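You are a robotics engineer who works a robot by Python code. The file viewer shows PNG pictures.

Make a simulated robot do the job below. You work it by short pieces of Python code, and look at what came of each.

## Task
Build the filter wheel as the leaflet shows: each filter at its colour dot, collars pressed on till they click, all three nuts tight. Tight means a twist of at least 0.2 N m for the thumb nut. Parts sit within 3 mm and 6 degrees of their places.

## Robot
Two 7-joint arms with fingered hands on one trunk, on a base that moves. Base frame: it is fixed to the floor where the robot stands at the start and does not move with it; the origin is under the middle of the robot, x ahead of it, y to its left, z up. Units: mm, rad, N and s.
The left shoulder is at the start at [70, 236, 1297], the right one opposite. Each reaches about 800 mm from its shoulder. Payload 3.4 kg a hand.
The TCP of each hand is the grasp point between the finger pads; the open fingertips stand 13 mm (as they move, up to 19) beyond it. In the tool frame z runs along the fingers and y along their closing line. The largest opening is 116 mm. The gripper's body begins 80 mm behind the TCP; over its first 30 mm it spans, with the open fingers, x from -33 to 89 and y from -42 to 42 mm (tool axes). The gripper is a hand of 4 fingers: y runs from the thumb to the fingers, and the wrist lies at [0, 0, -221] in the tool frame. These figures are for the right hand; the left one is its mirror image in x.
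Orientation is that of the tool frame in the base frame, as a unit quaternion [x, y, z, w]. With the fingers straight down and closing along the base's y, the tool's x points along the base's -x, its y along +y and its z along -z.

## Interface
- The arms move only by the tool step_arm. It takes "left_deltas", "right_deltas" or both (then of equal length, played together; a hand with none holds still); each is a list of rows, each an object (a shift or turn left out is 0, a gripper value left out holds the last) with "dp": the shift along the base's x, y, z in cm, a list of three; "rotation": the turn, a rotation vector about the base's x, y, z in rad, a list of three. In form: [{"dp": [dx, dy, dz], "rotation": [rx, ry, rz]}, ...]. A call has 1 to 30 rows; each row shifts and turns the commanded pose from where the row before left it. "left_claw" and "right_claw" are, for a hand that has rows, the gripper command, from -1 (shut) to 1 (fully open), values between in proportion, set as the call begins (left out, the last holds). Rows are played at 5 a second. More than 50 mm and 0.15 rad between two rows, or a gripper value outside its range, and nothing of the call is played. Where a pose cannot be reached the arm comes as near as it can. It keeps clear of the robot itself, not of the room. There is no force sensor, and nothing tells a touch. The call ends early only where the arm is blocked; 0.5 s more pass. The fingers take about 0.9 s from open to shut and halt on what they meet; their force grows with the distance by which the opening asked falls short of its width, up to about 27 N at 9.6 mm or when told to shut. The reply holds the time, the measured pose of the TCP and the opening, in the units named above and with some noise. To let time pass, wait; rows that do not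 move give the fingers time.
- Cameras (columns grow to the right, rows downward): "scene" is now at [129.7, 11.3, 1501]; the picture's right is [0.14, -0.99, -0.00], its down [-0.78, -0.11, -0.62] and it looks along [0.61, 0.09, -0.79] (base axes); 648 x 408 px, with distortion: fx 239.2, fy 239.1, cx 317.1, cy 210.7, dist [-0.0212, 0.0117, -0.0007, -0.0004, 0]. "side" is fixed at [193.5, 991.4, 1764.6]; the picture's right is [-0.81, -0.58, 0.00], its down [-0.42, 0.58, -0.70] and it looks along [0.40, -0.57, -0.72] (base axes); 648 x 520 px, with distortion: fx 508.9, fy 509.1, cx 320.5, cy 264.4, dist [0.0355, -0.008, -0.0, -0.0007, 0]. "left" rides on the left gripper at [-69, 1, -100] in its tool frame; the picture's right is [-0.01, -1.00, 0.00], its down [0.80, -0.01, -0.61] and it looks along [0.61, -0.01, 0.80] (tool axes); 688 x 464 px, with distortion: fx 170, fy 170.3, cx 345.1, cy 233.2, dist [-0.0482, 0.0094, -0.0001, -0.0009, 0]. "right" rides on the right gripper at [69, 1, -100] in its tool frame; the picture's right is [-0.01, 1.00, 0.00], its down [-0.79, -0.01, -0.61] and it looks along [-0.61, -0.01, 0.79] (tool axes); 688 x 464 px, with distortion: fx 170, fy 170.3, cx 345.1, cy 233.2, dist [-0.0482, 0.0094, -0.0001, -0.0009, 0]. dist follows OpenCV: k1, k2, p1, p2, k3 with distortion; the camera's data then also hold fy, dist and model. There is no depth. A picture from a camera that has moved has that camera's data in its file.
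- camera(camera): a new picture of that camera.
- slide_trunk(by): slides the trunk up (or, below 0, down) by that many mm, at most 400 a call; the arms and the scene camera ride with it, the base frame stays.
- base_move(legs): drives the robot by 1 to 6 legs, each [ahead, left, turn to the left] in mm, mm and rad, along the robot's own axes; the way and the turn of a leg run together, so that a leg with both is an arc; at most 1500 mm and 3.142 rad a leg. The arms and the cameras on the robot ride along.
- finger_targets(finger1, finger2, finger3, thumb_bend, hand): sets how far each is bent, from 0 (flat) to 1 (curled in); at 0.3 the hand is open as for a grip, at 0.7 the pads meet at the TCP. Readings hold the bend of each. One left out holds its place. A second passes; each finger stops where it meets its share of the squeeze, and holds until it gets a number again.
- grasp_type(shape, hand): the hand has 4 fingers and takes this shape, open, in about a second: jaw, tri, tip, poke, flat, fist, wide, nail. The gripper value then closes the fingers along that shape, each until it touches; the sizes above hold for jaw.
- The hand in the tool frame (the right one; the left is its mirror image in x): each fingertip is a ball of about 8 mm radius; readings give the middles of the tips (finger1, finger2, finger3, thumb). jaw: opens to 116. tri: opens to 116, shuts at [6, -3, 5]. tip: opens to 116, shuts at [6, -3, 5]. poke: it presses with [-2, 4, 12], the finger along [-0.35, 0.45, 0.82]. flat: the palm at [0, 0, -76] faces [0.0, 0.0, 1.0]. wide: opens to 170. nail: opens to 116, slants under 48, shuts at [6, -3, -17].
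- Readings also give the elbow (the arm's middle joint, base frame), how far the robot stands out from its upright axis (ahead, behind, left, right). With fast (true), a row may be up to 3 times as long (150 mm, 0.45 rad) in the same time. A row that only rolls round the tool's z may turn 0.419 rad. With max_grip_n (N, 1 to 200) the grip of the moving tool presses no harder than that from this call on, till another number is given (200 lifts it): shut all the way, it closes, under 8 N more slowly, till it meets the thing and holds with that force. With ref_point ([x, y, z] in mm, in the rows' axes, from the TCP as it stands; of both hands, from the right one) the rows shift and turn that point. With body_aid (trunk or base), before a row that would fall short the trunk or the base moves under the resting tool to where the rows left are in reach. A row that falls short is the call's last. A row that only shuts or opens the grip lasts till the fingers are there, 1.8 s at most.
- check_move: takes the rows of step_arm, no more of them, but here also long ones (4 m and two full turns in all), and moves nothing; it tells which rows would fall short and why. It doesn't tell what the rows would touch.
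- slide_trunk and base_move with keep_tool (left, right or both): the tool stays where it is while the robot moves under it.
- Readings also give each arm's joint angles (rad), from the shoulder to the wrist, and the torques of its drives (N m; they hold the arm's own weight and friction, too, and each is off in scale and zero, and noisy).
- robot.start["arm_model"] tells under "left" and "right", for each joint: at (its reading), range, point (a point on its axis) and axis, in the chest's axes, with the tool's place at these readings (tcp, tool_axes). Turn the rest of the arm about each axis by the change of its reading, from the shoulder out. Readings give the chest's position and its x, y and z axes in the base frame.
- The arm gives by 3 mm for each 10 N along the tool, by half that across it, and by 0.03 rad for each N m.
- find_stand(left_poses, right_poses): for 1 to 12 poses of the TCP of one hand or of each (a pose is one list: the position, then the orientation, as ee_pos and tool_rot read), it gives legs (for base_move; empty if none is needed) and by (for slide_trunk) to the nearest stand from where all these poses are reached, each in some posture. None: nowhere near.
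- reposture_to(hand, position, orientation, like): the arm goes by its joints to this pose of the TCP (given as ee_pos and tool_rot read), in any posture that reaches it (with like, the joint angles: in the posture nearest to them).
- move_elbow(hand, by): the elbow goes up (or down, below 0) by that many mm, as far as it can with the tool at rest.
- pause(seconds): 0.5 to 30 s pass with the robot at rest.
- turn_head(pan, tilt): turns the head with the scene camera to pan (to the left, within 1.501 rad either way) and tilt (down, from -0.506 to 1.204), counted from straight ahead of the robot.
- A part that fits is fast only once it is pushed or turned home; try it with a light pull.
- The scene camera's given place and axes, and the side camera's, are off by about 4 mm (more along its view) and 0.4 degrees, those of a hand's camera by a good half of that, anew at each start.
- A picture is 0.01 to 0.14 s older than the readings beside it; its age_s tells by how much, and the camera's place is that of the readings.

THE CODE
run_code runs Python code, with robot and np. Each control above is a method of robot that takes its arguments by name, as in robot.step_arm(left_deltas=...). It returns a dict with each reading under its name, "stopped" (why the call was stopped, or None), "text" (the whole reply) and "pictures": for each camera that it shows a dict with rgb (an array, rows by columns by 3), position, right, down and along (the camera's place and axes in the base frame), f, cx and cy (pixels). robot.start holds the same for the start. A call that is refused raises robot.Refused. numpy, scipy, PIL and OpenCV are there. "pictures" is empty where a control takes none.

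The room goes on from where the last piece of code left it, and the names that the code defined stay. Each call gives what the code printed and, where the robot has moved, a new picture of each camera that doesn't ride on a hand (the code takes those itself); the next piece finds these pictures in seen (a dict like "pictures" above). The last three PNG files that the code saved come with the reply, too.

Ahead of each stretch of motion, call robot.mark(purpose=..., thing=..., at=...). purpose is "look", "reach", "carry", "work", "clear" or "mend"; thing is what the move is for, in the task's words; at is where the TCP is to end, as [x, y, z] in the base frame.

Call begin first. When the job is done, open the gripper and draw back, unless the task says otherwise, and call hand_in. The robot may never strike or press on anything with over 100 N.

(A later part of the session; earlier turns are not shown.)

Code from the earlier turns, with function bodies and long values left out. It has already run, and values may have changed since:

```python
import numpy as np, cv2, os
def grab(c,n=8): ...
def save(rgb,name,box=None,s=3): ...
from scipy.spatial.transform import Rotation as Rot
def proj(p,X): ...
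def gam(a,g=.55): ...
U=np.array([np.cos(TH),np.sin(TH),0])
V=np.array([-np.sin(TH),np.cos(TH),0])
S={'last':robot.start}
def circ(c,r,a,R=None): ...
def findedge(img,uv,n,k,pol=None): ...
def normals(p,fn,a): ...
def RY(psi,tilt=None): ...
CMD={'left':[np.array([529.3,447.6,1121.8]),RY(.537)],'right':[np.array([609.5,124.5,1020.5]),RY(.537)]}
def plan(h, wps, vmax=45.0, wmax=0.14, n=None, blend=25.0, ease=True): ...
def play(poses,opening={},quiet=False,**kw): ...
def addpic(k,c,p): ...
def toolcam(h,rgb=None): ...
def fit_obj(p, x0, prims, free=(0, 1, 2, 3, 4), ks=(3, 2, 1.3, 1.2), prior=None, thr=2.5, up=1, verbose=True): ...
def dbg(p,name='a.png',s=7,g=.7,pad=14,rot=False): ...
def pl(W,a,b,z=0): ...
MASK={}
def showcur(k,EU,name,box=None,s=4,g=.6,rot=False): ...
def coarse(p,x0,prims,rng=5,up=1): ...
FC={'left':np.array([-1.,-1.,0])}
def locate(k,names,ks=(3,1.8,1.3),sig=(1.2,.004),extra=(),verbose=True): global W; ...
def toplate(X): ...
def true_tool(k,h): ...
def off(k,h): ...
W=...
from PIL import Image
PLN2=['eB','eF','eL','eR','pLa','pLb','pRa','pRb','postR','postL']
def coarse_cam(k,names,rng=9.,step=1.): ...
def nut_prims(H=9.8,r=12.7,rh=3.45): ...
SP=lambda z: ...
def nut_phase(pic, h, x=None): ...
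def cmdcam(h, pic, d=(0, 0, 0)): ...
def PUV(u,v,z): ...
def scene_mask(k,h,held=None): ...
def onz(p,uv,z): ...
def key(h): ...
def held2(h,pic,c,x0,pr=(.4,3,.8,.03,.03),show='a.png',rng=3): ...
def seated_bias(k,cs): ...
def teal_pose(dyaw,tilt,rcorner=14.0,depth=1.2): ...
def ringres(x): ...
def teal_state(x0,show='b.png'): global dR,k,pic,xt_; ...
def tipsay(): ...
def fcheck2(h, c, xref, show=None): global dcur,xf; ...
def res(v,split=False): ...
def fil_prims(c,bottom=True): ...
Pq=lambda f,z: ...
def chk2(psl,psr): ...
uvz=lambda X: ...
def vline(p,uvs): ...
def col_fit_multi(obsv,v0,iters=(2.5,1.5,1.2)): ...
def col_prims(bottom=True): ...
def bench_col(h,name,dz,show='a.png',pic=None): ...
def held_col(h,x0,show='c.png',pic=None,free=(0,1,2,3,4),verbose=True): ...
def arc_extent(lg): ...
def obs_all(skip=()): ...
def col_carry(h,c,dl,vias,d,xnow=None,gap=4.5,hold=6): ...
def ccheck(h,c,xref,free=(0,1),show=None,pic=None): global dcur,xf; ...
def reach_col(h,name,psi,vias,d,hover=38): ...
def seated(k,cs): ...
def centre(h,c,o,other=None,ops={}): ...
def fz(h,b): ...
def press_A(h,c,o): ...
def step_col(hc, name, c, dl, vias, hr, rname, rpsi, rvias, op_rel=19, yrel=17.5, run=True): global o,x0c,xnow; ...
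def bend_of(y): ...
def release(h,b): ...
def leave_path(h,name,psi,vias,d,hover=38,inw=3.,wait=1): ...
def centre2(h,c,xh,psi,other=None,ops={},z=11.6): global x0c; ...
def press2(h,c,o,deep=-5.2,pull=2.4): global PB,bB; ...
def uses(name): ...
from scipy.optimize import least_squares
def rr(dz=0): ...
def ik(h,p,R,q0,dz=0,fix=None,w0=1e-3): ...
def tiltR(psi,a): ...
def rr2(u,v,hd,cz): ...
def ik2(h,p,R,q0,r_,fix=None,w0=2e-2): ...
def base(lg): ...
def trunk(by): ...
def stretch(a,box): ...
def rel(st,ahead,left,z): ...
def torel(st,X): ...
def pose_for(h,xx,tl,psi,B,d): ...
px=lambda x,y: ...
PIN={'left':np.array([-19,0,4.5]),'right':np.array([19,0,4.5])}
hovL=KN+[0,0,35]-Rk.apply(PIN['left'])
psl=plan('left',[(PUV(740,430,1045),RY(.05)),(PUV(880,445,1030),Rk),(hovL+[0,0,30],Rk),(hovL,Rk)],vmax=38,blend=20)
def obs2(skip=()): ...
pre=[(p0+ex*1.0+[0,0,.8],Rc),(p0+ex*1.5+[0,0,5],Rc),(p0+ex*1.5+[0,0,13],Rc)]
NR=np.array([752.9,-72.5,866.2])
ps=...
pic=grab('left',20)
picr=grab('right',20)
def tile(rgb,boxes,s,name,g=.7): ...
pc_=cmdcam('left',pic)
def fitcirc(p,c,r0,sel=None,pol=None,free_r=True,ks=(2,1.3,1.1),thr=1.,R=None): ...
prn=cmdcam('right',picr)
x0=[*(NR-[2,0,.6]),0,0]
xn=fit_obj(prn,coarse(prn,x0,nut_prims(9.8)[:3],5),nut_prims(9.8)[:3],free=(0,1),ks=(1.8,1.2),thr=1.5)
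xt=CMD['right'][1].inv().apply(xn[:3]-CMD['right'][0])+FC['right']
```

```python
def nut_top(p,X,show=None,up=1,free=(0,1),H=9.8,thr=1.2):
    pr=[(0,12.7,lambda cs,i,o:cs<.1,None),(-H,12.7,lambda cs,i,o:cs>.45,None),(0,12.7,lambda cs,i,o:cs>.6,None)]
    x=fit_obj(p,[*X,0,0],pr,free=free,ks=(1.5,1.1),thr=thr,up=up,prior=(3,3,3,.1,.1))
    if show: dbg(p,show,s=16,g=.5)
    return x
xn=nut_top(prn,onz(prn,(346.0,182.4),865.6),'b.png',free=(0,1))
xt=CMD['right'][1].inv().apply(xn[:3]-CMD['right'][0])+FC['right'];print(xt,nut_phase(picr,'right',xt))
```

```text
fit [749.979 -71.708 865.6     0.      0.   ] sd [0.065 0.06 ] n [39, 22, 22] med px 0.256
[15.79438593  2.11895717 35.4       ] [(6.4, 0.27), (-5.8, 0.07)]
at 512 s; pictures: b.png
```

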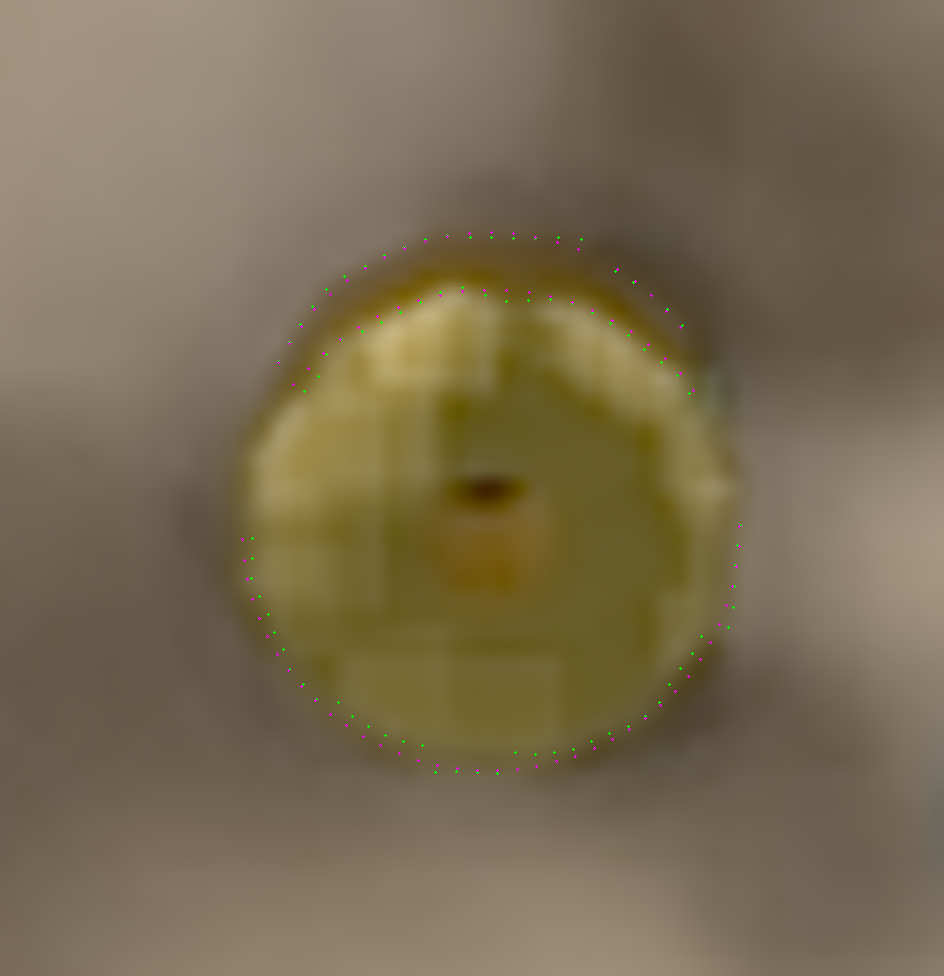

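```python
KN=np.array([841.3,617.0,876.4]);psiC=.1997;Rk=tiltR(psiC,-.085)
gL=KN+[0,0,-6.3]-Rk.apply([-18.7,0,4.5])
psl=plan('left',[(gL+[0,0,16],Rk),(gL,Rk)],vmax=9,blend=5)
pr0,Rr=CMD['right'];Rn=RY(1.0-.06);gR=xn[:3]-Rn.apply(np.array([17.3,.9,1.4])-FC['right'])
psr=plan('right',[(gR+[0,0,16],Rn),(gR,Rn)],vmax=8,blend=5)
robot.mark(purpose='reach',thing='cover',at=gL.tolist())
r=play({'left':psl,'right':psr})
pic=grab('left',20);picr=grab('right',20);tl=toolcam('left',pic['rgb']);tr=toolcam('right',picr['rgb'])
save(gam(pic['rgb'],.7),'a.png',s=2)
xt=nut_top(tr,[17.3,.9,1.4],'b.png',up=-1);print(nut_phase(picr,'right',xt))
pc_=cmdcam('left',pic);print(fitcirc(pc_,KN,13.8,sel=lambda cs:cs<.3,pol=(1,1,1)));dbg(pc_,'c.png',s=12)
```

```text
left t 513.7 pos [822.  612.  873.2] err [-0.7 -1.2  0.2] rerr [ 0.002  0.001 -0.001] yaw 0.199 open 46.0 
  q [1.307, 0.801, -1.398, 0.775, -1.712, 1.344, -1.29] tq [13.92, 1.53, 3.56, 0.51, -0.04, -0.22, 0.03] 
  elbow [498.3, 604.0, 1144.8] tips [[-18.9, 30.9, 4.0], [19.1, 31.2, 4.7], [18.7, -31.2, 4.2], [-19.3, -30.4, 5.4]] [0.54, 0.54, 0.54, 0.54]
right t 513.7 pos [761.5 -56.6 867.8] err [-0.4 -0.9  1.7] rerr [0.003 0.004 0.005] yaw 0.945 open 39.2 
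  q [1.304, 0.407, -1.393, 0.862, 1.342, -1.464, -2.185] tq [13.1, 0.28, 4.52, 1.04, -0.06, 0.11, -0.15] 
  elbow [465.3, -127.8, 1131.3] tips [[19.3, 28.3, 4.9], [-19.3, 28.3, 5.2], [-19.2, -27.6, 4.6], [19.3, -27.6, 5.6]] [0.56, 0.56, 0.56, 0.56]
fit [17.762  0.043  1.4    0.     0.   ] sd [0.036 0.049] n [51, 28, 28] med px 0.226
[(1.5, 0.18), (0.2, 0.27)]
(array([841.31507342, 617.70584047, 876.4       ]), np.float64(13.658026198779645), 49, 0.057484580710067436)
at 514 s; pictures: scene, side, a.png, b.png, c.png
```

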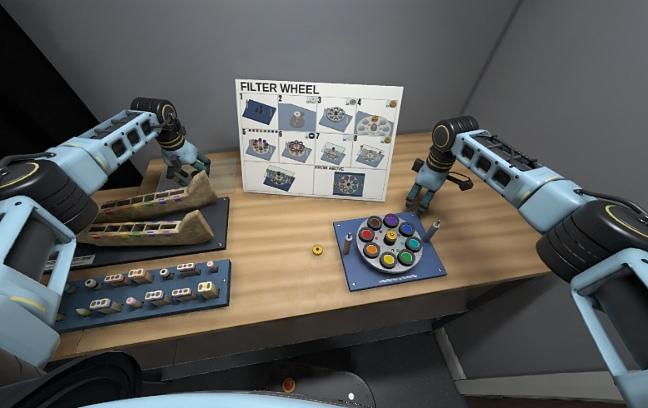

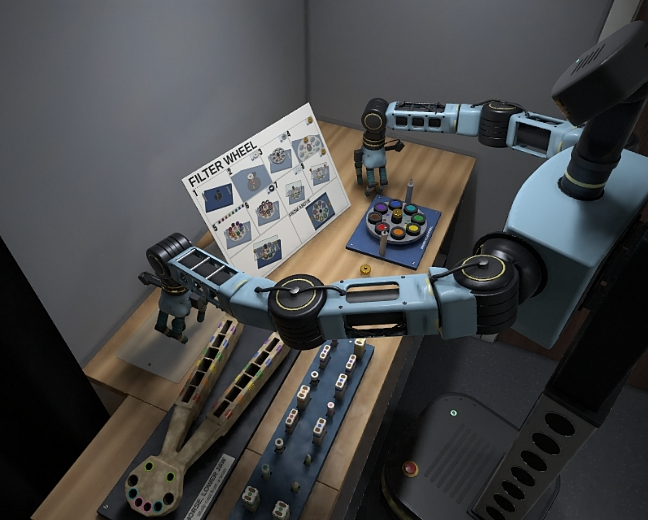

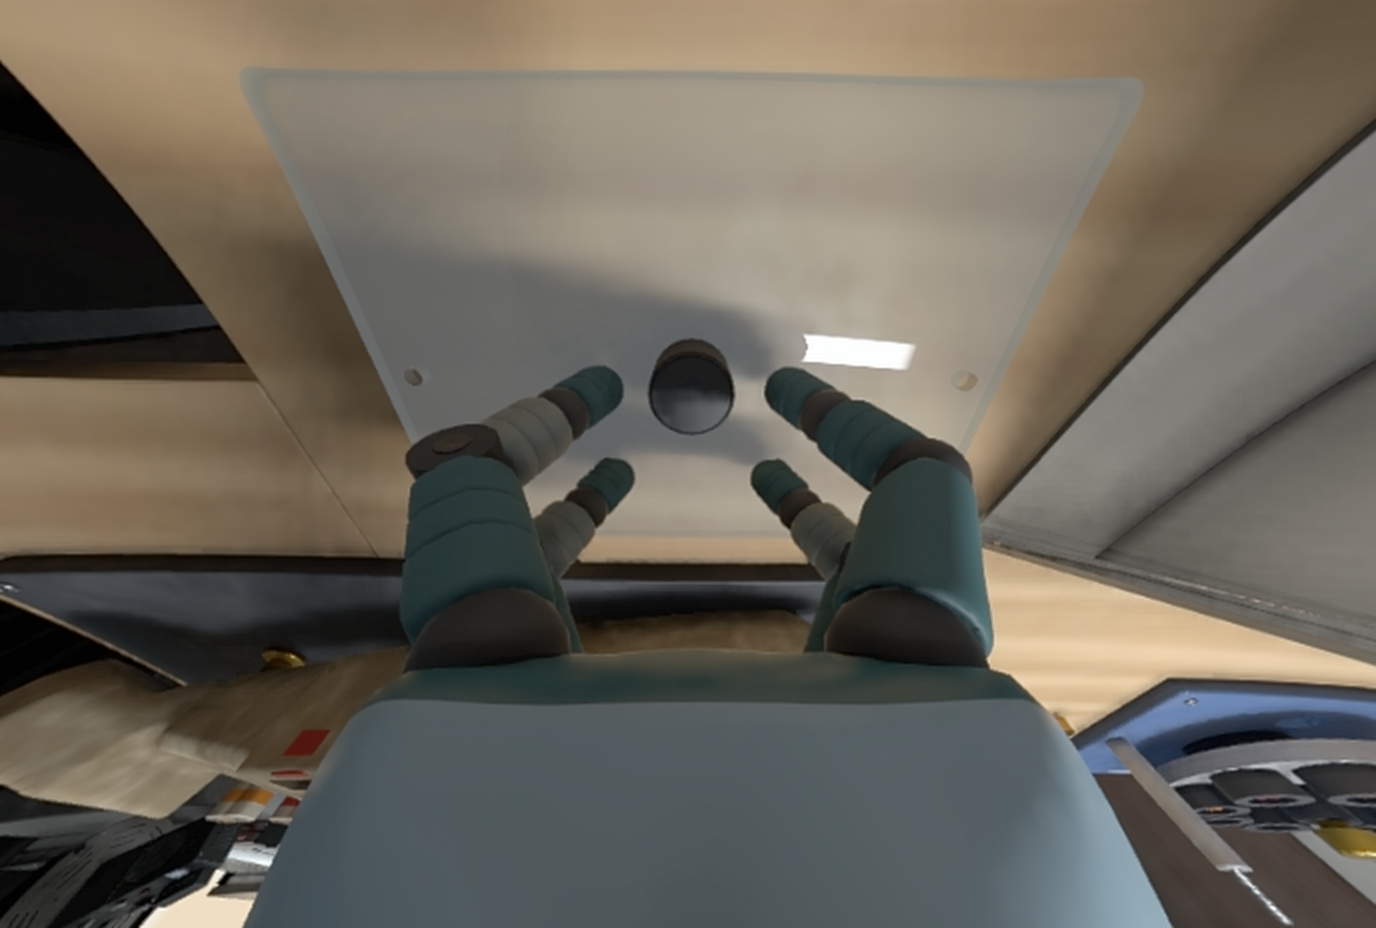

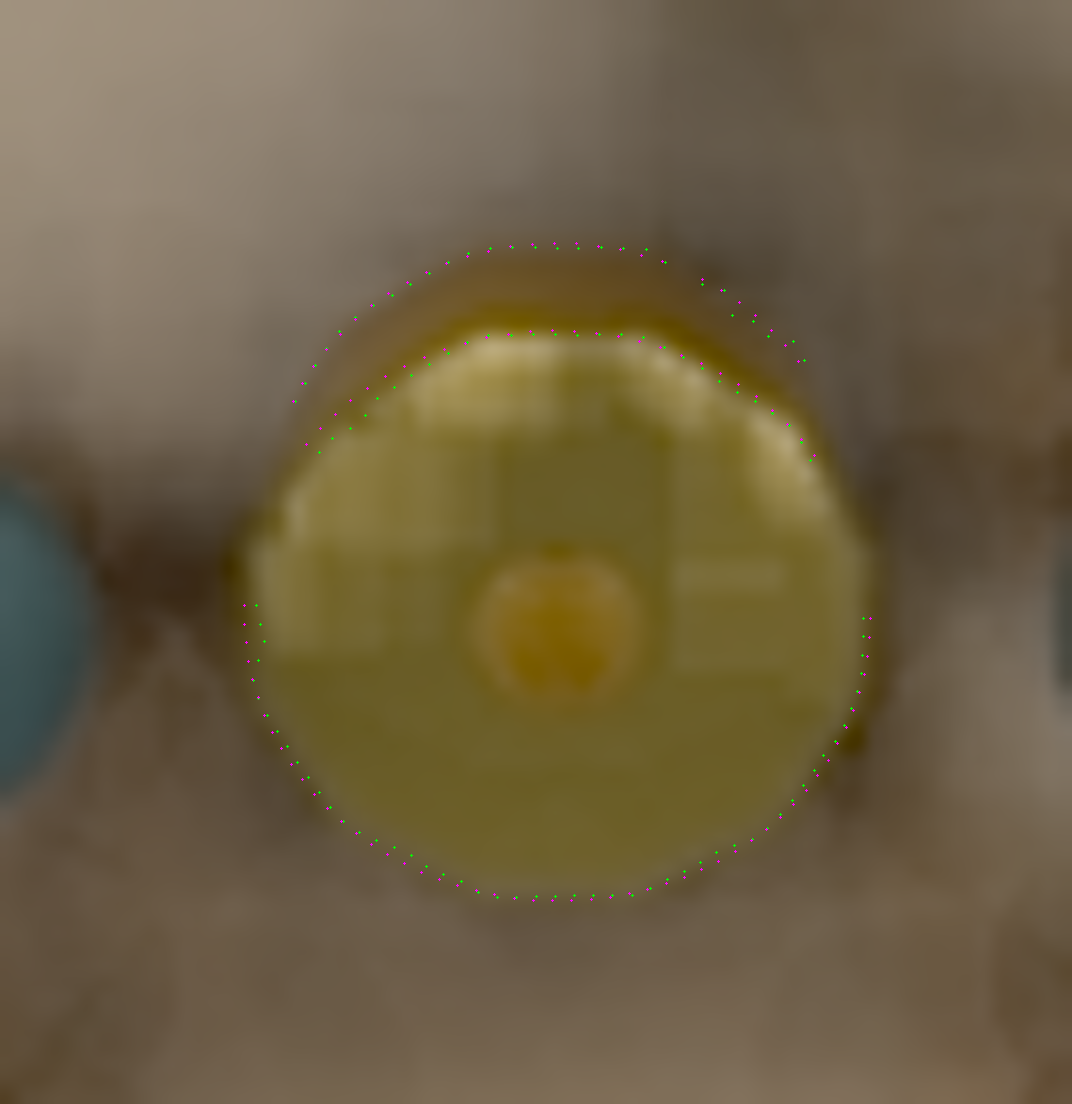

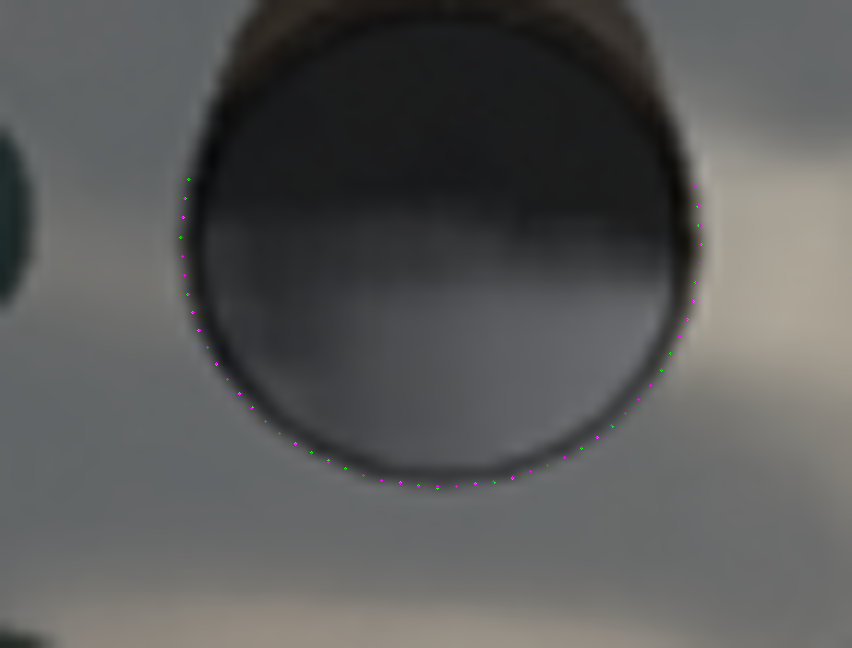

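```python
def holes(p,C0,R0,thr=.8):
    # centres of the two holes on the plane through C0 with axes R0 (camera p's frame)
    out=[]
    for sg in(1,-1):
        c,r_,n_,m_=fitcirc(p,C0+R0@[0,105*sg,0],3.4,pol=(-.6,0,.8),ks=(2.2,1.3,1.),thr=thr,R=R0);out.append(c);print('   hole',c.round(2),round(r_,2),n_,round(m_,2))
    return out
pl0,Rl=CMD['left'];pr0,Rr=CMD['right']
Ct=Rl.inv().apply(np.array([841.3,617.7,856.3])-pl0)+FC['left'];Rct=(Rl.inv()*Rot.from_rotvec([0,0,psiC])).as_matrix();print(Ct)
H0=holes(tl,Ct,Rct);print(np.linalg.norm(H0[0]-H0[1]),(H0[0]+H0[1])/2)
gL=pl0+[0,.6,0];gR=pr0+Rr.apply([.4,-.8,.6])
bL0=np.array(S['last']['left_joint torques'])
robot.mark(purpose='carry',thing='cover',at=(SP(0)*[1,1,0]+[0,0,985]).tolist())
up=[0]*7+[2,6,12,18]
r=play({'left':[(gL+[0,0,z],Rl) for z in up],'right':[(gR+[0,0,z],Rr) for z in up]},{'left':17,'right':15},max_grip_n=9)
print('weight',fz('left',bL0).round(1))
pic=grab('left',20);picr=grab('right',20);tl=toolcam('left',pic['rgb']);tr=toolcam('right',picr['rgb'])
save(gam(pic['rgb'],.7),'a.png',s=2)
xt=nut_top(tr,[17.3,.9,1.4],'b.png',up=-1);print(nut_phase(picr,'right',xt))
H1=holes(tl,Ct,Rct)
```

```text
[-18.66677335  -0.31391171  18.26196663]
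   hole [-18.43 104.36  18.24] 3.29 24 0.13
   hole [ -18.26 -105.43   18.23] 3.35 24 0.11
209.79334533632624 [-18.34594852  -0.53306507  18.23463065]
left t 516.5 pos [820.4 614.  891.5] err [-2.3  0.2  0.5] rerr [ 0.001  0.003 -0.003] yaw 0.197 open 20.2 
  q [1.337, 0.822, -1.395, 0.808, -1.716, 1.381, -1.279] tq [15.99, 2.14, 4.31, 0.77, -0.05, -0.14, 0.05] 
  elbow [495.7, 609.9, 1151.4] tips [[-18.3, 20.4, 5.4], [19.4, 7.1, 0.8], [19.0, -7.1, 0.9], [-18.8, -19.1, 4.3]] [0.62, 0.71, 0.71, 0.62]
right t 516.5 pos [761.9 -56.6 884.6] err [-0.4 -0.1  1.1] rerr [0.003 0.004 0.005] yaw 0.945 open 18.3 
  q [1.326, 0.422, -1.381, 0.89, 1.344, -1.499, -2.176] tq [13.98, 0.12, 4.78, 0.54, 0.04, 0.01, -0.17] 
  elbow [462.7, -134.5, 1133.8] tips [[19.2, 18.2, 3.7], [-18.9, 6.9, 0.1], [-19.3, -6.3, 0.8], [18.6, -17.5, 3.9]] [0.63, 0.71, 0.72, 0.63]
weight [-0.3 -0.2  4.4]
fit [16.829  0.857  1.4    0.     0.   ] sd [0.043 0.061] n [43, 31, 28] med px 0.283
[(-0.9, 0.29), (-1.3, 0.18)]
   hole [-17.83 103.77  18.19] 3.36 24 0.08
   hole [ -17.29 -106.62   18.14] 3.56 24 0.11
at 517 s; pictures: scene, side, a.png, b.png
```

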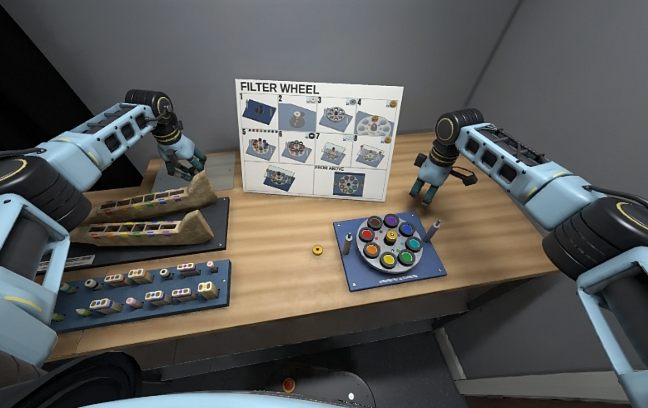

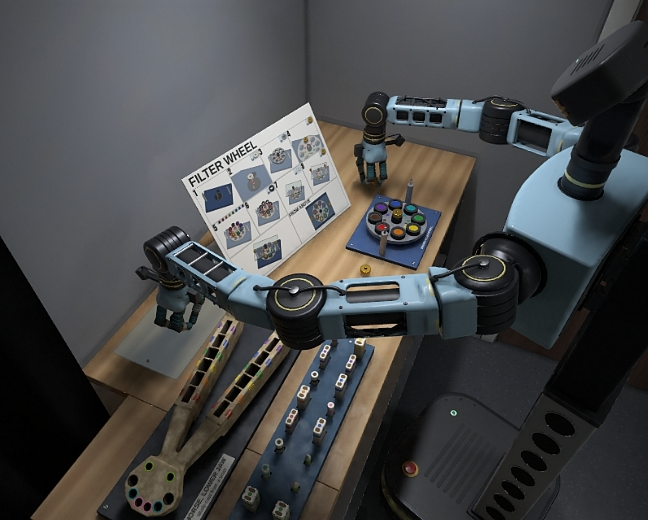

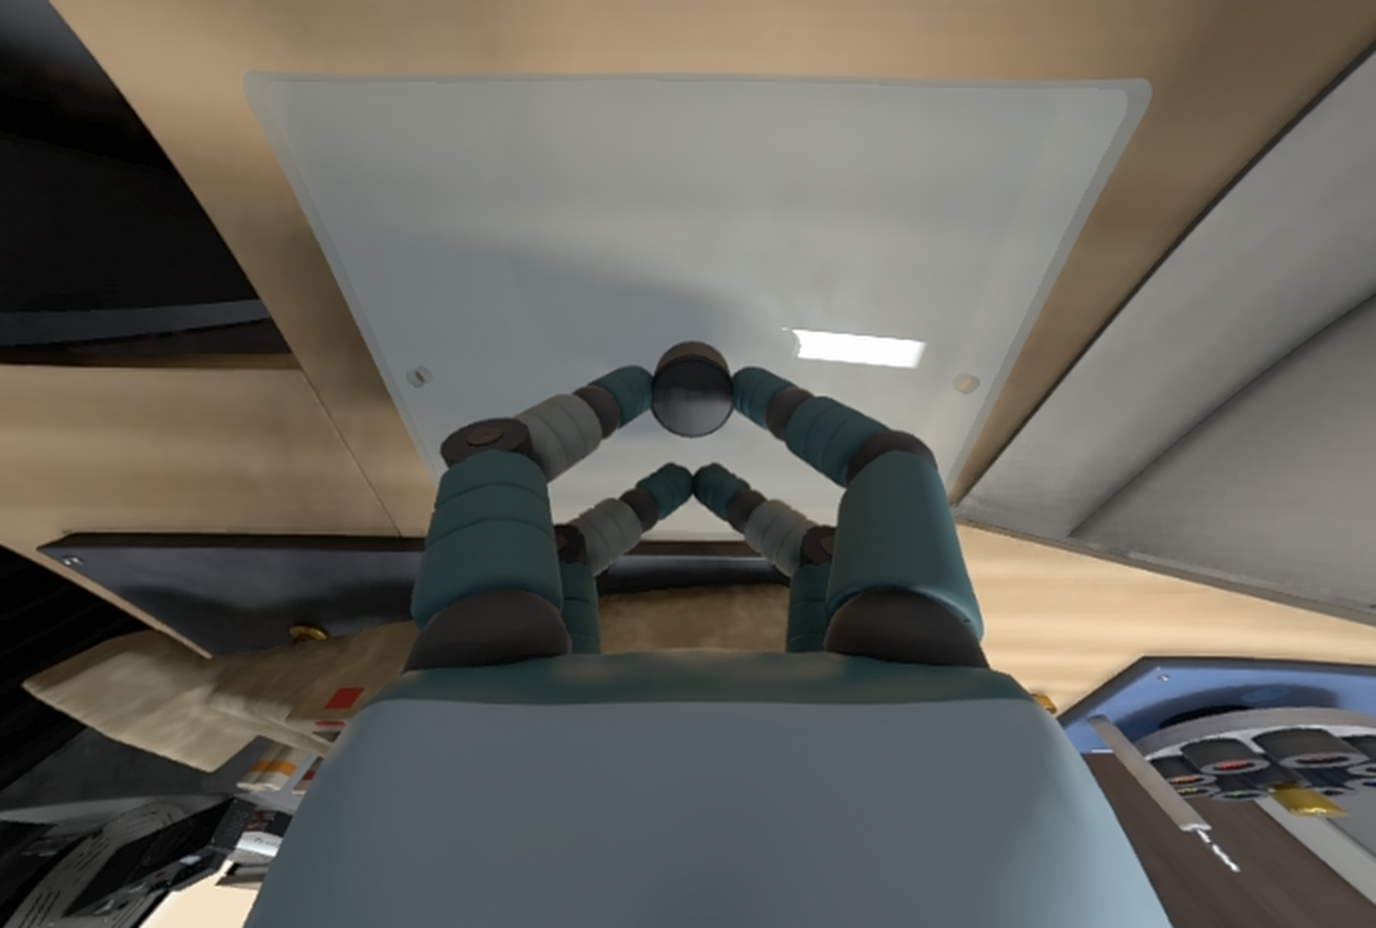

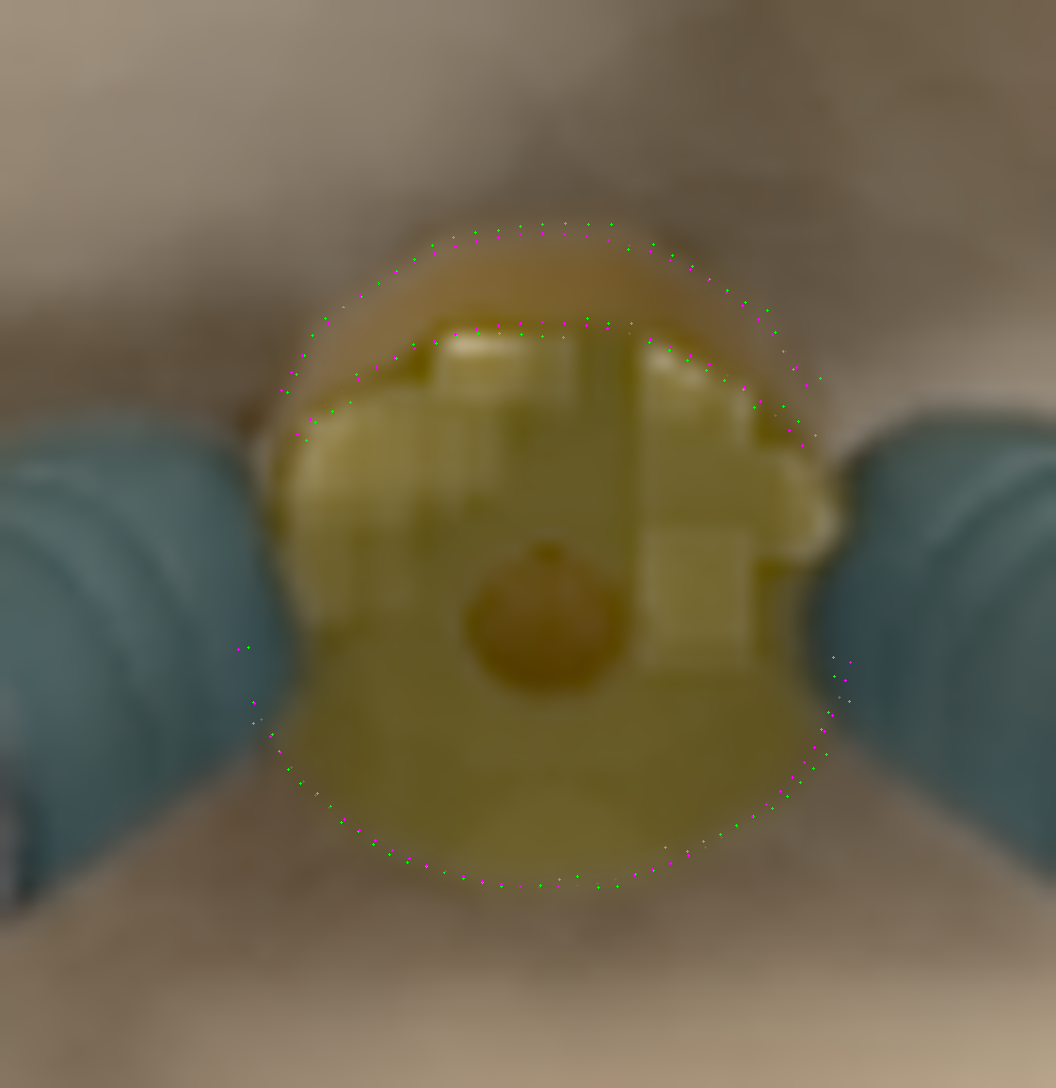

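```python
psiP=.19679;pl0,Rl=CMD['left'];Rf=Rot.from_rotvec([0,0,psiP-psiC])*Rl
Cc=(H1[0]+H1[1])/2-FC['left'];ZS=W['pl_z']+92
tg=np.r_[SP(0)[:2],ZS+14+4]-Rf.apply(Cc)-np.array([1,-2,-1]);print(uvz(tg))
psl=plan('left',[(pl0+PUV(-6,3,60),Rl),(PUV(905,448,1040),Rl),(PUV(780,400,1045),Rl),(PUV(680,230,1035),Rf),(tg+PUV(5,40,22),Rf),(tg,Rf)],vmax=30,blend=22)
def cover_pts(p,R,step=12):
    c=p+R.apply(Cc);Rw=R.as_matrix()@Rct
    g=np.array([[a,b,-4.2] for a in np.linspace(-82,82,15) for b in np.linspace(-119,119,21)]);return c+g@Rw.T
def cover_clear(p,R):
    X=cover_pts(p,R);res={}
    for n,(c,r_,zt_) in obs2(('nutR',)).items():
        dr=np.linalg.norm(X[:,:2]-c[:2],axis=1)-r_;dz=X[:,2]-zt_;res[n]=np.where((dr>0)&(dz>0),np.hypot(dr,dz),np.maximum(dr,dz)).min()
    u_,v_=X@U,X@V;ul=757+(v_+107)*.27+(X[:,2]-852)*.47;res['leaflet']=np.maximum(ul-u_,v_-290).min()
    n=min(res,key=res.get);return round(float(res[n]),1),n
print(len(psl),[cover_clear(*q) for q in psl])
pr0,Rr=CMD['right'];Rw_=RY(1.6);WR=PUV(640,-300,985)-Rw_.apply(PIN['right'])
psr=plan('right',[(pr0+[0,-3,45],Rr),(WR,Rw_)],vmax=25,blend=15)
for hh,pp in(('left',psl),('right',psr)):
    q_=np.array(S['last'][hh+'_joint angles'])
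    for i,(p_,R_) in enumerate(pp):
        q_,e,pts=ik2(hh,p_,R_,q_,S['last'])
        if i%4==0 or i==len(pp)-1: print(hh,q_.round(2),round(e,3),'elbow',uvz(pts[3]),'tcp',uvz(p_))
PR_=pl(W,0,-105);PL_=pl(W,0,105)
for ps_ in(1.9,0,-3.5):
    R_=RY(ps_);q2,e,pts=ik2('right',np.r_[PR_[:2],955]-R_.apply(PIN['right']),R_,np.r_[q_[:6],-ps_-.85],S['last']);print(ps_,q2.round(2),round(e,3),uvz(pts[3]))
print(chk2(psl,psr))
```

```text
[593.6 -58.2 990.4]
28 [(26.1, 'horn2'), (23.0, 'horn2'), (19.3, 'horn2'), (14.9, 'horn2'), (11.6, 'horn2'), (22.9, 'horn2'), (24.0, 'leaflet'), (13.5, 'leaflet'), (27.9, 'horn2'), (28.6, 'horn2'), (27.7, 'horn'), (26.2, 'horn'), (24.7, 'horn'), (23.2, 'horn'), (21.7, 'horn'), (20.1, 'horn'), (24.6, 'horn'), (47.2, 'horn'), (53.5, 'studL'), (50.9, 'studL'), (48.3, 'studL'), (45.7, 'studL'), (43.3, 'studL'), (40.7, 'studL'), (37.5, 'studL'), (28.9, 'studL'), (19.1, 'studL'), (14.8, 'studR')]
left [ 1.36  0.81 -1.39  0.79 -1.72  1.4  -1.28] 0.0 elbow [ 606.1  501.3 1154.3] tcp [923.3 446.2 904.4]
left [ 1.56  0.92 -1.36  0.98 -1.72  1.65 -1.21] 0.0 elbow [ 597.1  525.6 1196.9] tcp [ 907.2  447.9 1022.1]
left [ 1.55  1.19 -1.32  1.62 -1.63  1.73 -0.85] 0.0 elbow [ 551.   586.7 1197.1] tcp [ 809.9  411.5 1043.8]
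left [ 1.54  1.15 -1.32  1.95 -1.58  1.74 -0.47] 0.0 elbow [ 559.7  577.6 1196.1] tcp [ 735.7  324.7 1040.6]
left [ 1.55  0.87 -1.35  2.04 -1.58  1.75 -0.1 ] 0.0 elbow [ 603.   514.5 1195.4] tcp [ 677.6  220.9 1034.1]
left [ 1.56  0.47 -1.41  1.86 -1.62  1.74  0.12] 0.0 elbow [ 631.3  408.6 1195.8] tcp [ 640.   108.  1023.9]
left [ 1.58  0.05 -1.45  1.51 -1.66  1.71  0.19] 0.0 elbow [ 614.5  296.  1197.7] tcp [ 603.2   -5.  1013.1]
left [ 1.55 -0.15 -1.49  1.26 -1.7   1.65  0.14] 0.0 elbow [ 589.6  245.5 1190.8] tcp [593.6 -58.2 990.4]
right [ 1.34  0.41 -1.38  0.87  1.35 -1.51 -2.18] 0.0 elbow [ 433.8 -215.1 1140. ] tcp [ 737.4 -201.6  894.4]
right [ 1.41  0.66 -1.34  1.17  1.4  -1.64 -2.44] 0.0 elbow [ 390.2 -267.4 1162.8] tcp [ 693.4 -239.8  956.8]
right [ 1.44  0.88 -1.32  1.37  1.46 -1.7  -2.82] 0.0 elbow [ 341.  -301.7 1175.1] tcp [ 643.1 -281.3  989.5]
1.9 [ 1.36  0.85 -1.36  1.79  1.45 -1.66 -2.67] 0.0 [ 346.2 -297.  1158.7]
0 [ 1.38  0.82 -1.36  1.66  1.45 -1.65 -0.87] 0.0 [ 353.9 -292.8 1159.8]
-3.5 [ 1.36  0.91 -1.35  1.84  1.46 -1.65  2.73] 0.0 [ 331.7 -304.6 1159.9]
every row is in reach
left fingertips at the last pose, as now bent (base frame): [[608.0, 79.0, 987.0], [573.0, 59.0, 988.0], [575.0, 45.0, 988.0], [615.0, 41.0, 988.0]]
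right fingertips at the last pose, as now bent (base frame): [[666.0, -174.0, 986.0], [676.0, -135.0, 990.0], [689.0, -135.0, 989.0], [701.0, -173.0, 986.0]]
True
at 517 s; pictures: scene, side
```

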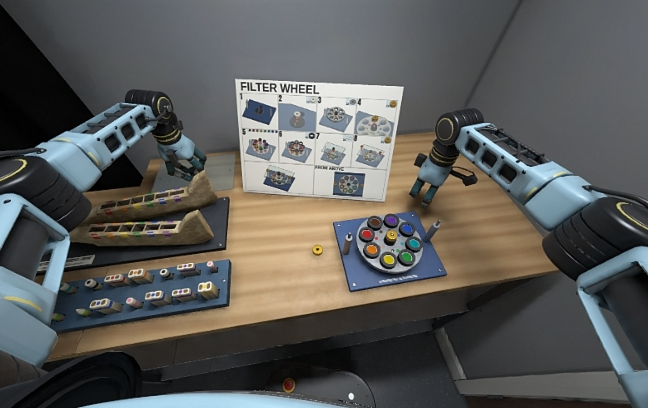

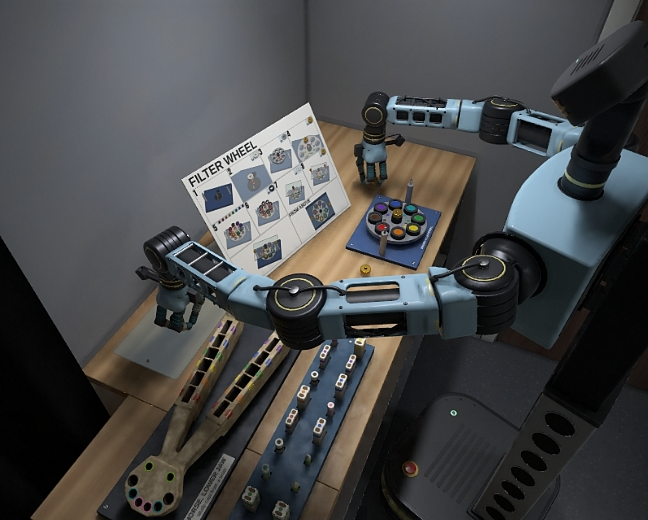

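```python
psl=plan('left',[(pl0+PUV(0,4,70),Rl),(PUV(920,452,1050),Rl),(PUV(785,435,1056),Rl),(PUV(680,240,1048),Rf),(tg+PUV(5,40,24),Rf),(tg,Rf)],vmax=31,blend=22)
cc=[cover_clear(*q) for q in psl];print(len(psl),sorted(cc)[:5])
Rw_=RY(1.45);WR=PUV(640,-300,985)-Rw_.apply(PIN['right']);psr=plan('right',[(pr0+[0,-3,45],Rr),(WR,Rw_)],vmax=25,blend=15)
if min(cc)[0]>13 and len(psl)<=30 and chk2(psl,psr):
    robot.mark(purpose='carry',thing='cover',at=tg.tolist())
    r=play({'left':psl,'right':psr})
    pic=grab('left',20);tl=toolcam('left',pic['rgb']);save(gam(pic['rgb'],.7),'a.png',s=2)
    H1=holes(tl,(H1[0]+H1[1])/2,Rct)
```

```text
29 [(14.8, 'studR'), (19.5, 'studL'), (25.6, 'horn2'), (26.3, 'horn2'), (26.9, 'horn2')]
every row is in reach
left fingertips at the last pose, as now bent (base frame): [[608.0, 79.0, 987.0], [573.0, 59.0, 988.0], [575.0, 45.0, 987.0], [615.0, 40.0, 988.0]]
right fingertips at the last pose, as now bent (base frame): [[666.0, -171.0, 986.0], [682.0, -135.0, 990.0], [695.0, -136.0, 989.0], [701.0, -175.0, 986.0]]
left t 523.7 pos [591.8  55.5 990.5] err [-2.  -0.6  0.1] rerr [0.005 0.005 0.002] yaw 0.199 open 21.0 
  q [1.58, -0.143, -1.51, 1.276, -1.66, 1.648, 0.152] tq [13.66, 0.34, 5.78, 0.15, -0.16, 0.01, 0.0] 
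  elbow [530.8, 354.8, 1196.0] tips [[-19.0, 19.4, 3.6], [19.5, 7.2, 0.6], [18.7, -6.7, 0.1], [-18.8, -19.1, 4.3]] [0.62, 0.71, 0.71, 0.62]
right t 523.7 pos [ 687.1 -154.2  990. ] err [-0.7 -0.7  0.5] rerr [0.003 0.005 0.005] yaw 1.455 open 18.3 
  q [1.45, 0.878, -1.316, 1.367, 1.464, -1.717, -2.665] tq [11.82, 0.12, 6.36, -0.08, -0.02, -0.02, -0.18] 
  elbow [391.7, -232.1, 1173.7] tips [[19.2, 18.2, 3.7], [-18.9, 6.9, 0.1], [-19.3, -6.3, 0.8], [18.6, -17.5, 3.9]] [0.63, 0.71, 0.72, 0.63]
   hole [-17.85 102.96  18.19] 3.35 24 0.06
   hole [ -17.73 -105.84   18.18] 3.5 24 0.09
at 524 s; pictures: scene, side, a.png
```

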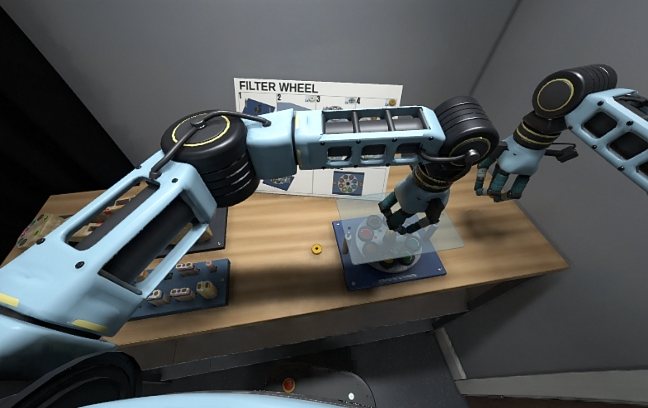

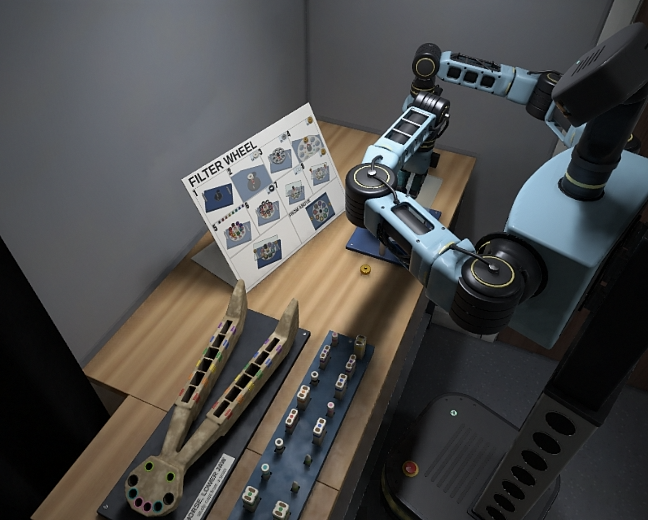

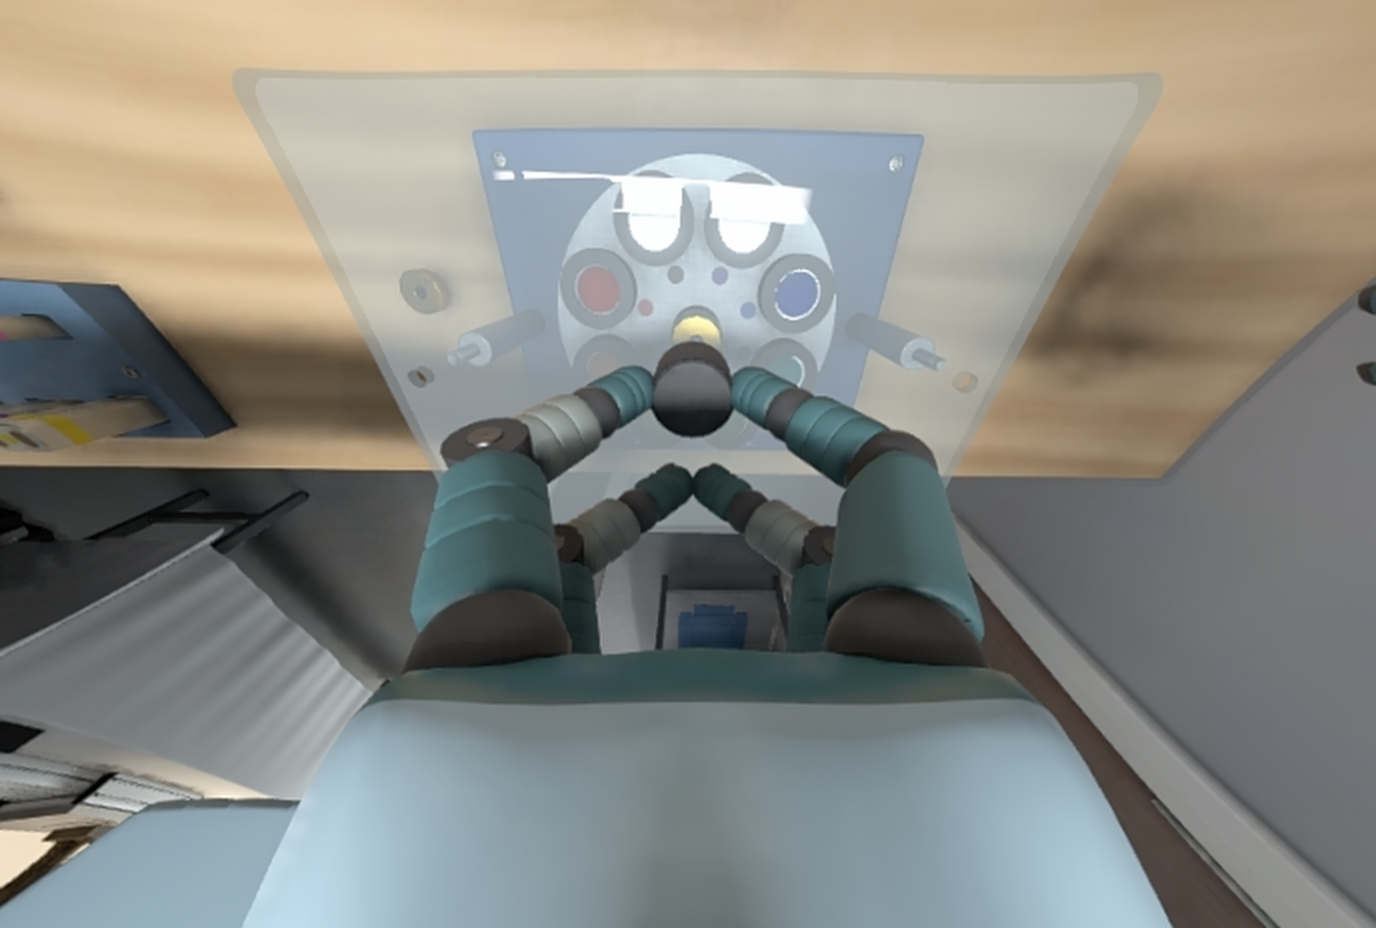

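```python
def fit_cover(tc,x0,dims=(82,119),free_dims=False,show=None,ks=(5,3,1.5,1.1),verbose=True):
    # x: centre of the top face and rotvec, tool (camera) frame; cover z points down like the tool's
    img=np.asarray(tc['rgb'],np.float32);x=np.r_[x0,dims];nf=8 if free_dims else 6
    def curves(x):
        a,b=x[6:8];t=np.linspace
        L=[('far',lambda s:np.c_[-a+0*s,s*(b-8),0*s],t(-1,1,70),None),
           ('l',lambda s:np.c_[s*a,b+0*s,0*s],t(-.9,.25,40),None),('r',lambda s:np.c_[s*a,-b+0*s,0*s],t(-.9,.25,40),None),
           ('near',lambda s:np.c_[a+0*s,s*b,0*s],t(-.36,.36,16),None),
           ('h1',lambda s:circ([0,105,0],3.4,s),t(0,2*np.pi,24,endpoint=False),(-.6,0,.8)),('h2',lambda s:circ([0,-105,0],3.4,s),t(0,2*np.pi,24,endpoint=False),(-.6,0,.8)),
           ('knob',lambda s:circ([0,0,-20.1],13.7,s),t(-.9,.9,20),(1,1,1)),('knobb',lambda s:circ([0,0,0],13.85,s),t(np.pi-.8,np.pi+.8,16),(1,1,1))]
        return L
    W_=lambda x,P:Rot.from_rotvec(x[3:6]).apply(P)+x[:3]
    for kk in ks:
        E=[]
        for i,(nm,fn,s,pol) in enumerate(curves(x)):
            uv=proj(tc,W_(x,fn(s)));tg_=proj(tc,W_(x,fn(s+.01)))-uv;tg_/=np.linalg.norm(tg_,axis=1)[:,None];n=np.c_[tg_[:,1],-tg_[:,0]]
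            cen=proj(tc,W_(x,fn(np.array([0,np.pi])).mean(0))) if i>=4 else proj(tc,x[:3]);n*=np.sign(((uv-cen)*n).sum(1))[:,None]
            e,st,_,_=findedge(img,uv,n,min(kk,2.2) if i>=4 else kk,pol if i>=4 else (.7,0,-.7));ok=st>.8
            E.append((i,s[ok],e[ok],n[ok]))
        def f(v):
            y=x.copy();y[:nf]=v;C_=curves(y)
            return np.concatenate([((proj(tc,W_(y,C_[i][1](s)))-e)*n).sum(1)/.25*(1.5 if i in(4,5) else 1) for i,s,e,n in E if len(s)])
        s_=least_squares(f,x[:nf],loss='cauchy',f_scale=1.2);x[:nf]=s_.x
    C_=curves(x);S['dbg']=(np.concatenate([proj(tc,W_(x,C_[i][1](s))) for i,s,e,n in E if len(s)]),np.concatenate([e for i,s,e,n in E]))
    if verbose: print('cover',x.round(3),'sd',np.sqrt(np.diag(np.linalg.pinv(s_.jac.T@s_.jac))).round(3),[len(e[1]) for e in E],round(np.median(np.abs(s_.fun))*.25,3))
    if show: dbg(tc,show,s=3.2,g=.9)
    return x
xcv=fit_cover(tl,np.r_[-17.8,-1.4,18.2,0,.085,0],free_dims=True,show='a.png')
```

```text
cover [-17.504  -0.696  18.871   0.009   0.041  -0.002  79.966 118.278] sd [0.036 0.06  0.052 0.001 0.001 0.    0.044 0.066] [70, 40, 40, 8, 24, 24, 20, 16] 0.109
at 524 s; pictures: a.png
```

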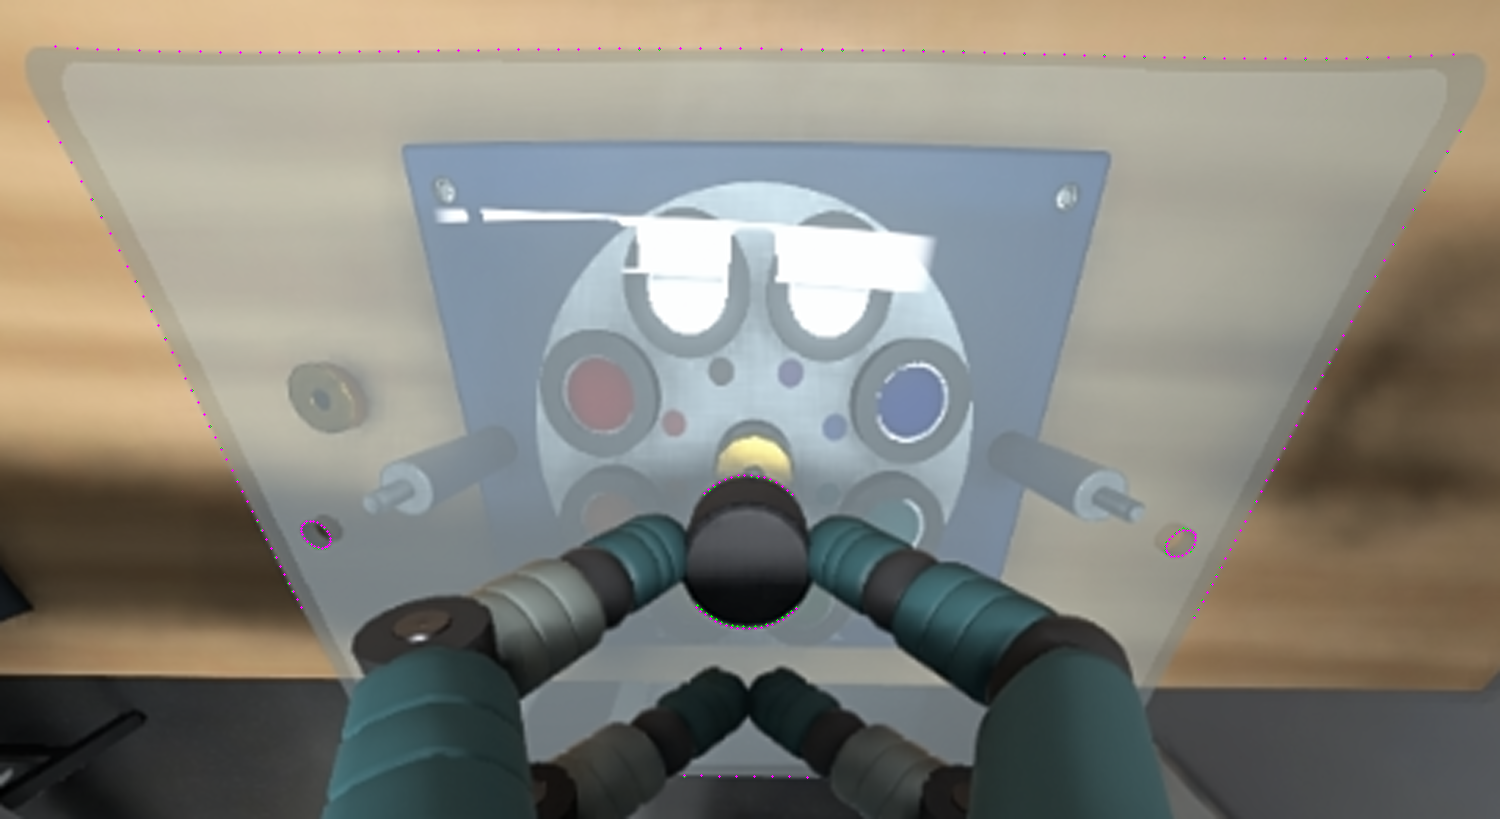

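```python
DIM=(80,118.3)
def cover_state(x0,pic=None,show='a.png',ks=(3,1.5,1.1)):
    global xcv,kc
    h='left';pic=grab(h,16) if pic is None else pic;tc=toolcam(h,pic['rgb']);xcv=fit_cover(tc,x0[:6],DIM,ks=ks)
    kc=key(h);addpic(kc,h,pic);names=PLN2+['bB','bF','bL','bR','rim']+[f'dot_{c}' for c in('red','brown','purple','blue')]
    held=(np.r_[xcv[:3]+Rot.from_rotvec(xcv[3:6]).apply([0,0,-20.1]),xcv[3:5]],14.5,21)
    def mk():
        m=scene_mask(kc,h,held);m|=cv2.dilate((pic['rgb'].min(2)>235).astype(np.uint8),np.ones((5,5),np.uint8))>0;return m
    MASK[kc]=mk();coarse_cam(kc,names,5);MASK[kc]=mk();E=locate(kc,names,sig=(2,.008))
    t,R=true_tool(kc,h);off(kc,h);Rc_=R*Rot.from_rotvec(xcv[3:6]);C_=t+R.apply(xcv[:3]-FC[h])
    hb=[C_+Rc_.apply([0,105*sg,4.2]) for sg in(1,-1)]
    print('holes (lower rim) in plate:',toplate(hb[0]).round(2),toplate(hb[1]).round(2),'normal',Rc_.apply([0,0,-1]).round(4))
    if show: showcur(kc,E,show,s=3.5)
    return C_,Rc_,hb
C_,Rc_,hb=cover_state(xcv,pic)
```

```text
cover [-17.481  -0.698  18.89    0.009   0.041  -0.002  80.    118.3  ] sd [0.017 0.061 0.03  0.001 0.001 0.   ] [70, 40, 40, 8, 24, 24, 20, 16] 0.11
Traceback (most recent call last):
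  File "code312", line 15, in <module>
    C_,Rc_,hb=cover_state(xcv,pic)
              ~~~~~~~~~~~^^^^^^^^^
  File "code312", line 5, in cover_state
    kc=key(h);addpic(kc,h,pic);names=PLN2+['bB','bF','bL','bR','rim']+[f'dot_{c}' for c in('red','brown','purple','blue')]
  File "code156", line 4, in key
    def key(h): KN[h]+=1;return h[0]+str(KN[h])
                ~~^^^
IndexError: only integers, slices (`:`), ellipsis (`...`), numpy.newaxis (`None`) and integer or boolean arrays are valid indices
at 524 s; pictures: none, as the robot has not moved
```

```python
KNOB=KN;KN={'left':100,'right':100}
for nm in('PIN','NR','Ct','Cc','ZS','WR','PR_','PL_','H0','H1','DIM','CF','SF','S4','rel','base','trunk','holes','tile','stretch','release','rr','ik','mid','dd','zt','P_','Rk','Rf','Rn','up','tl','tr','xt','xn','cc','box','px','pre','ps','ct','Pb','R3','xa','lg','XB','WAIT','pr','hov','Xt','gr','b0','Rg'):
    us=[f for f in uses(nm) if f not in('cover_pts','cover_clear','cover_state','fit_cover','ik','ik2','torel','press2','centre2','nut_top','rr','rr2')]
    if us: print(nm,us)
C_,Rc_,hb=cover_state(xcv,pic)
```

```text
box ['px']
cover [-17.48   -0.697  18.89    0.009   0.041  -0.002  80.    118.3  ] sd [0.017 0.061 0.03  0.001 0.001 0.   ] [70, 40, 40, 8, 24, 24, 20, 16] 0.109
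l101 n [ 0.0368  0.0096  0.0326 -0.0006 -0.002  -0.0018] sd [0.6068 0.2776 0.1647 0.0015 0.0024 0.0012] pts 165 rms 0.181
 tool in plate [-19.27   0.8  128.06] true-cmd [ 0.11 -1.79  0.36] rot [ 0.0088  0.0078 -0.0001]
holes (lower rim) in plate: [ -1.36 106.28 106.4 ] [  -1.02 -103.72  106.27] normal [-0.037  -0.0081  0.9993]
{'pLa': (13, -0.01), 'pLb': (13, -0.11), 'pRa': (14, 0.05), 'pRb': (13, 0.03), 'postR': (25, 0.3), 'postL': (25, 0.01), 'rim': (26, 0.04), 'dot_red': (10, 0.05), 'dot_brown': (9, -0.01), 'dot_purple': (9, 0.08), 'dot_blue': (8, 0.1)}
at 524 s; pictures: a.png
```

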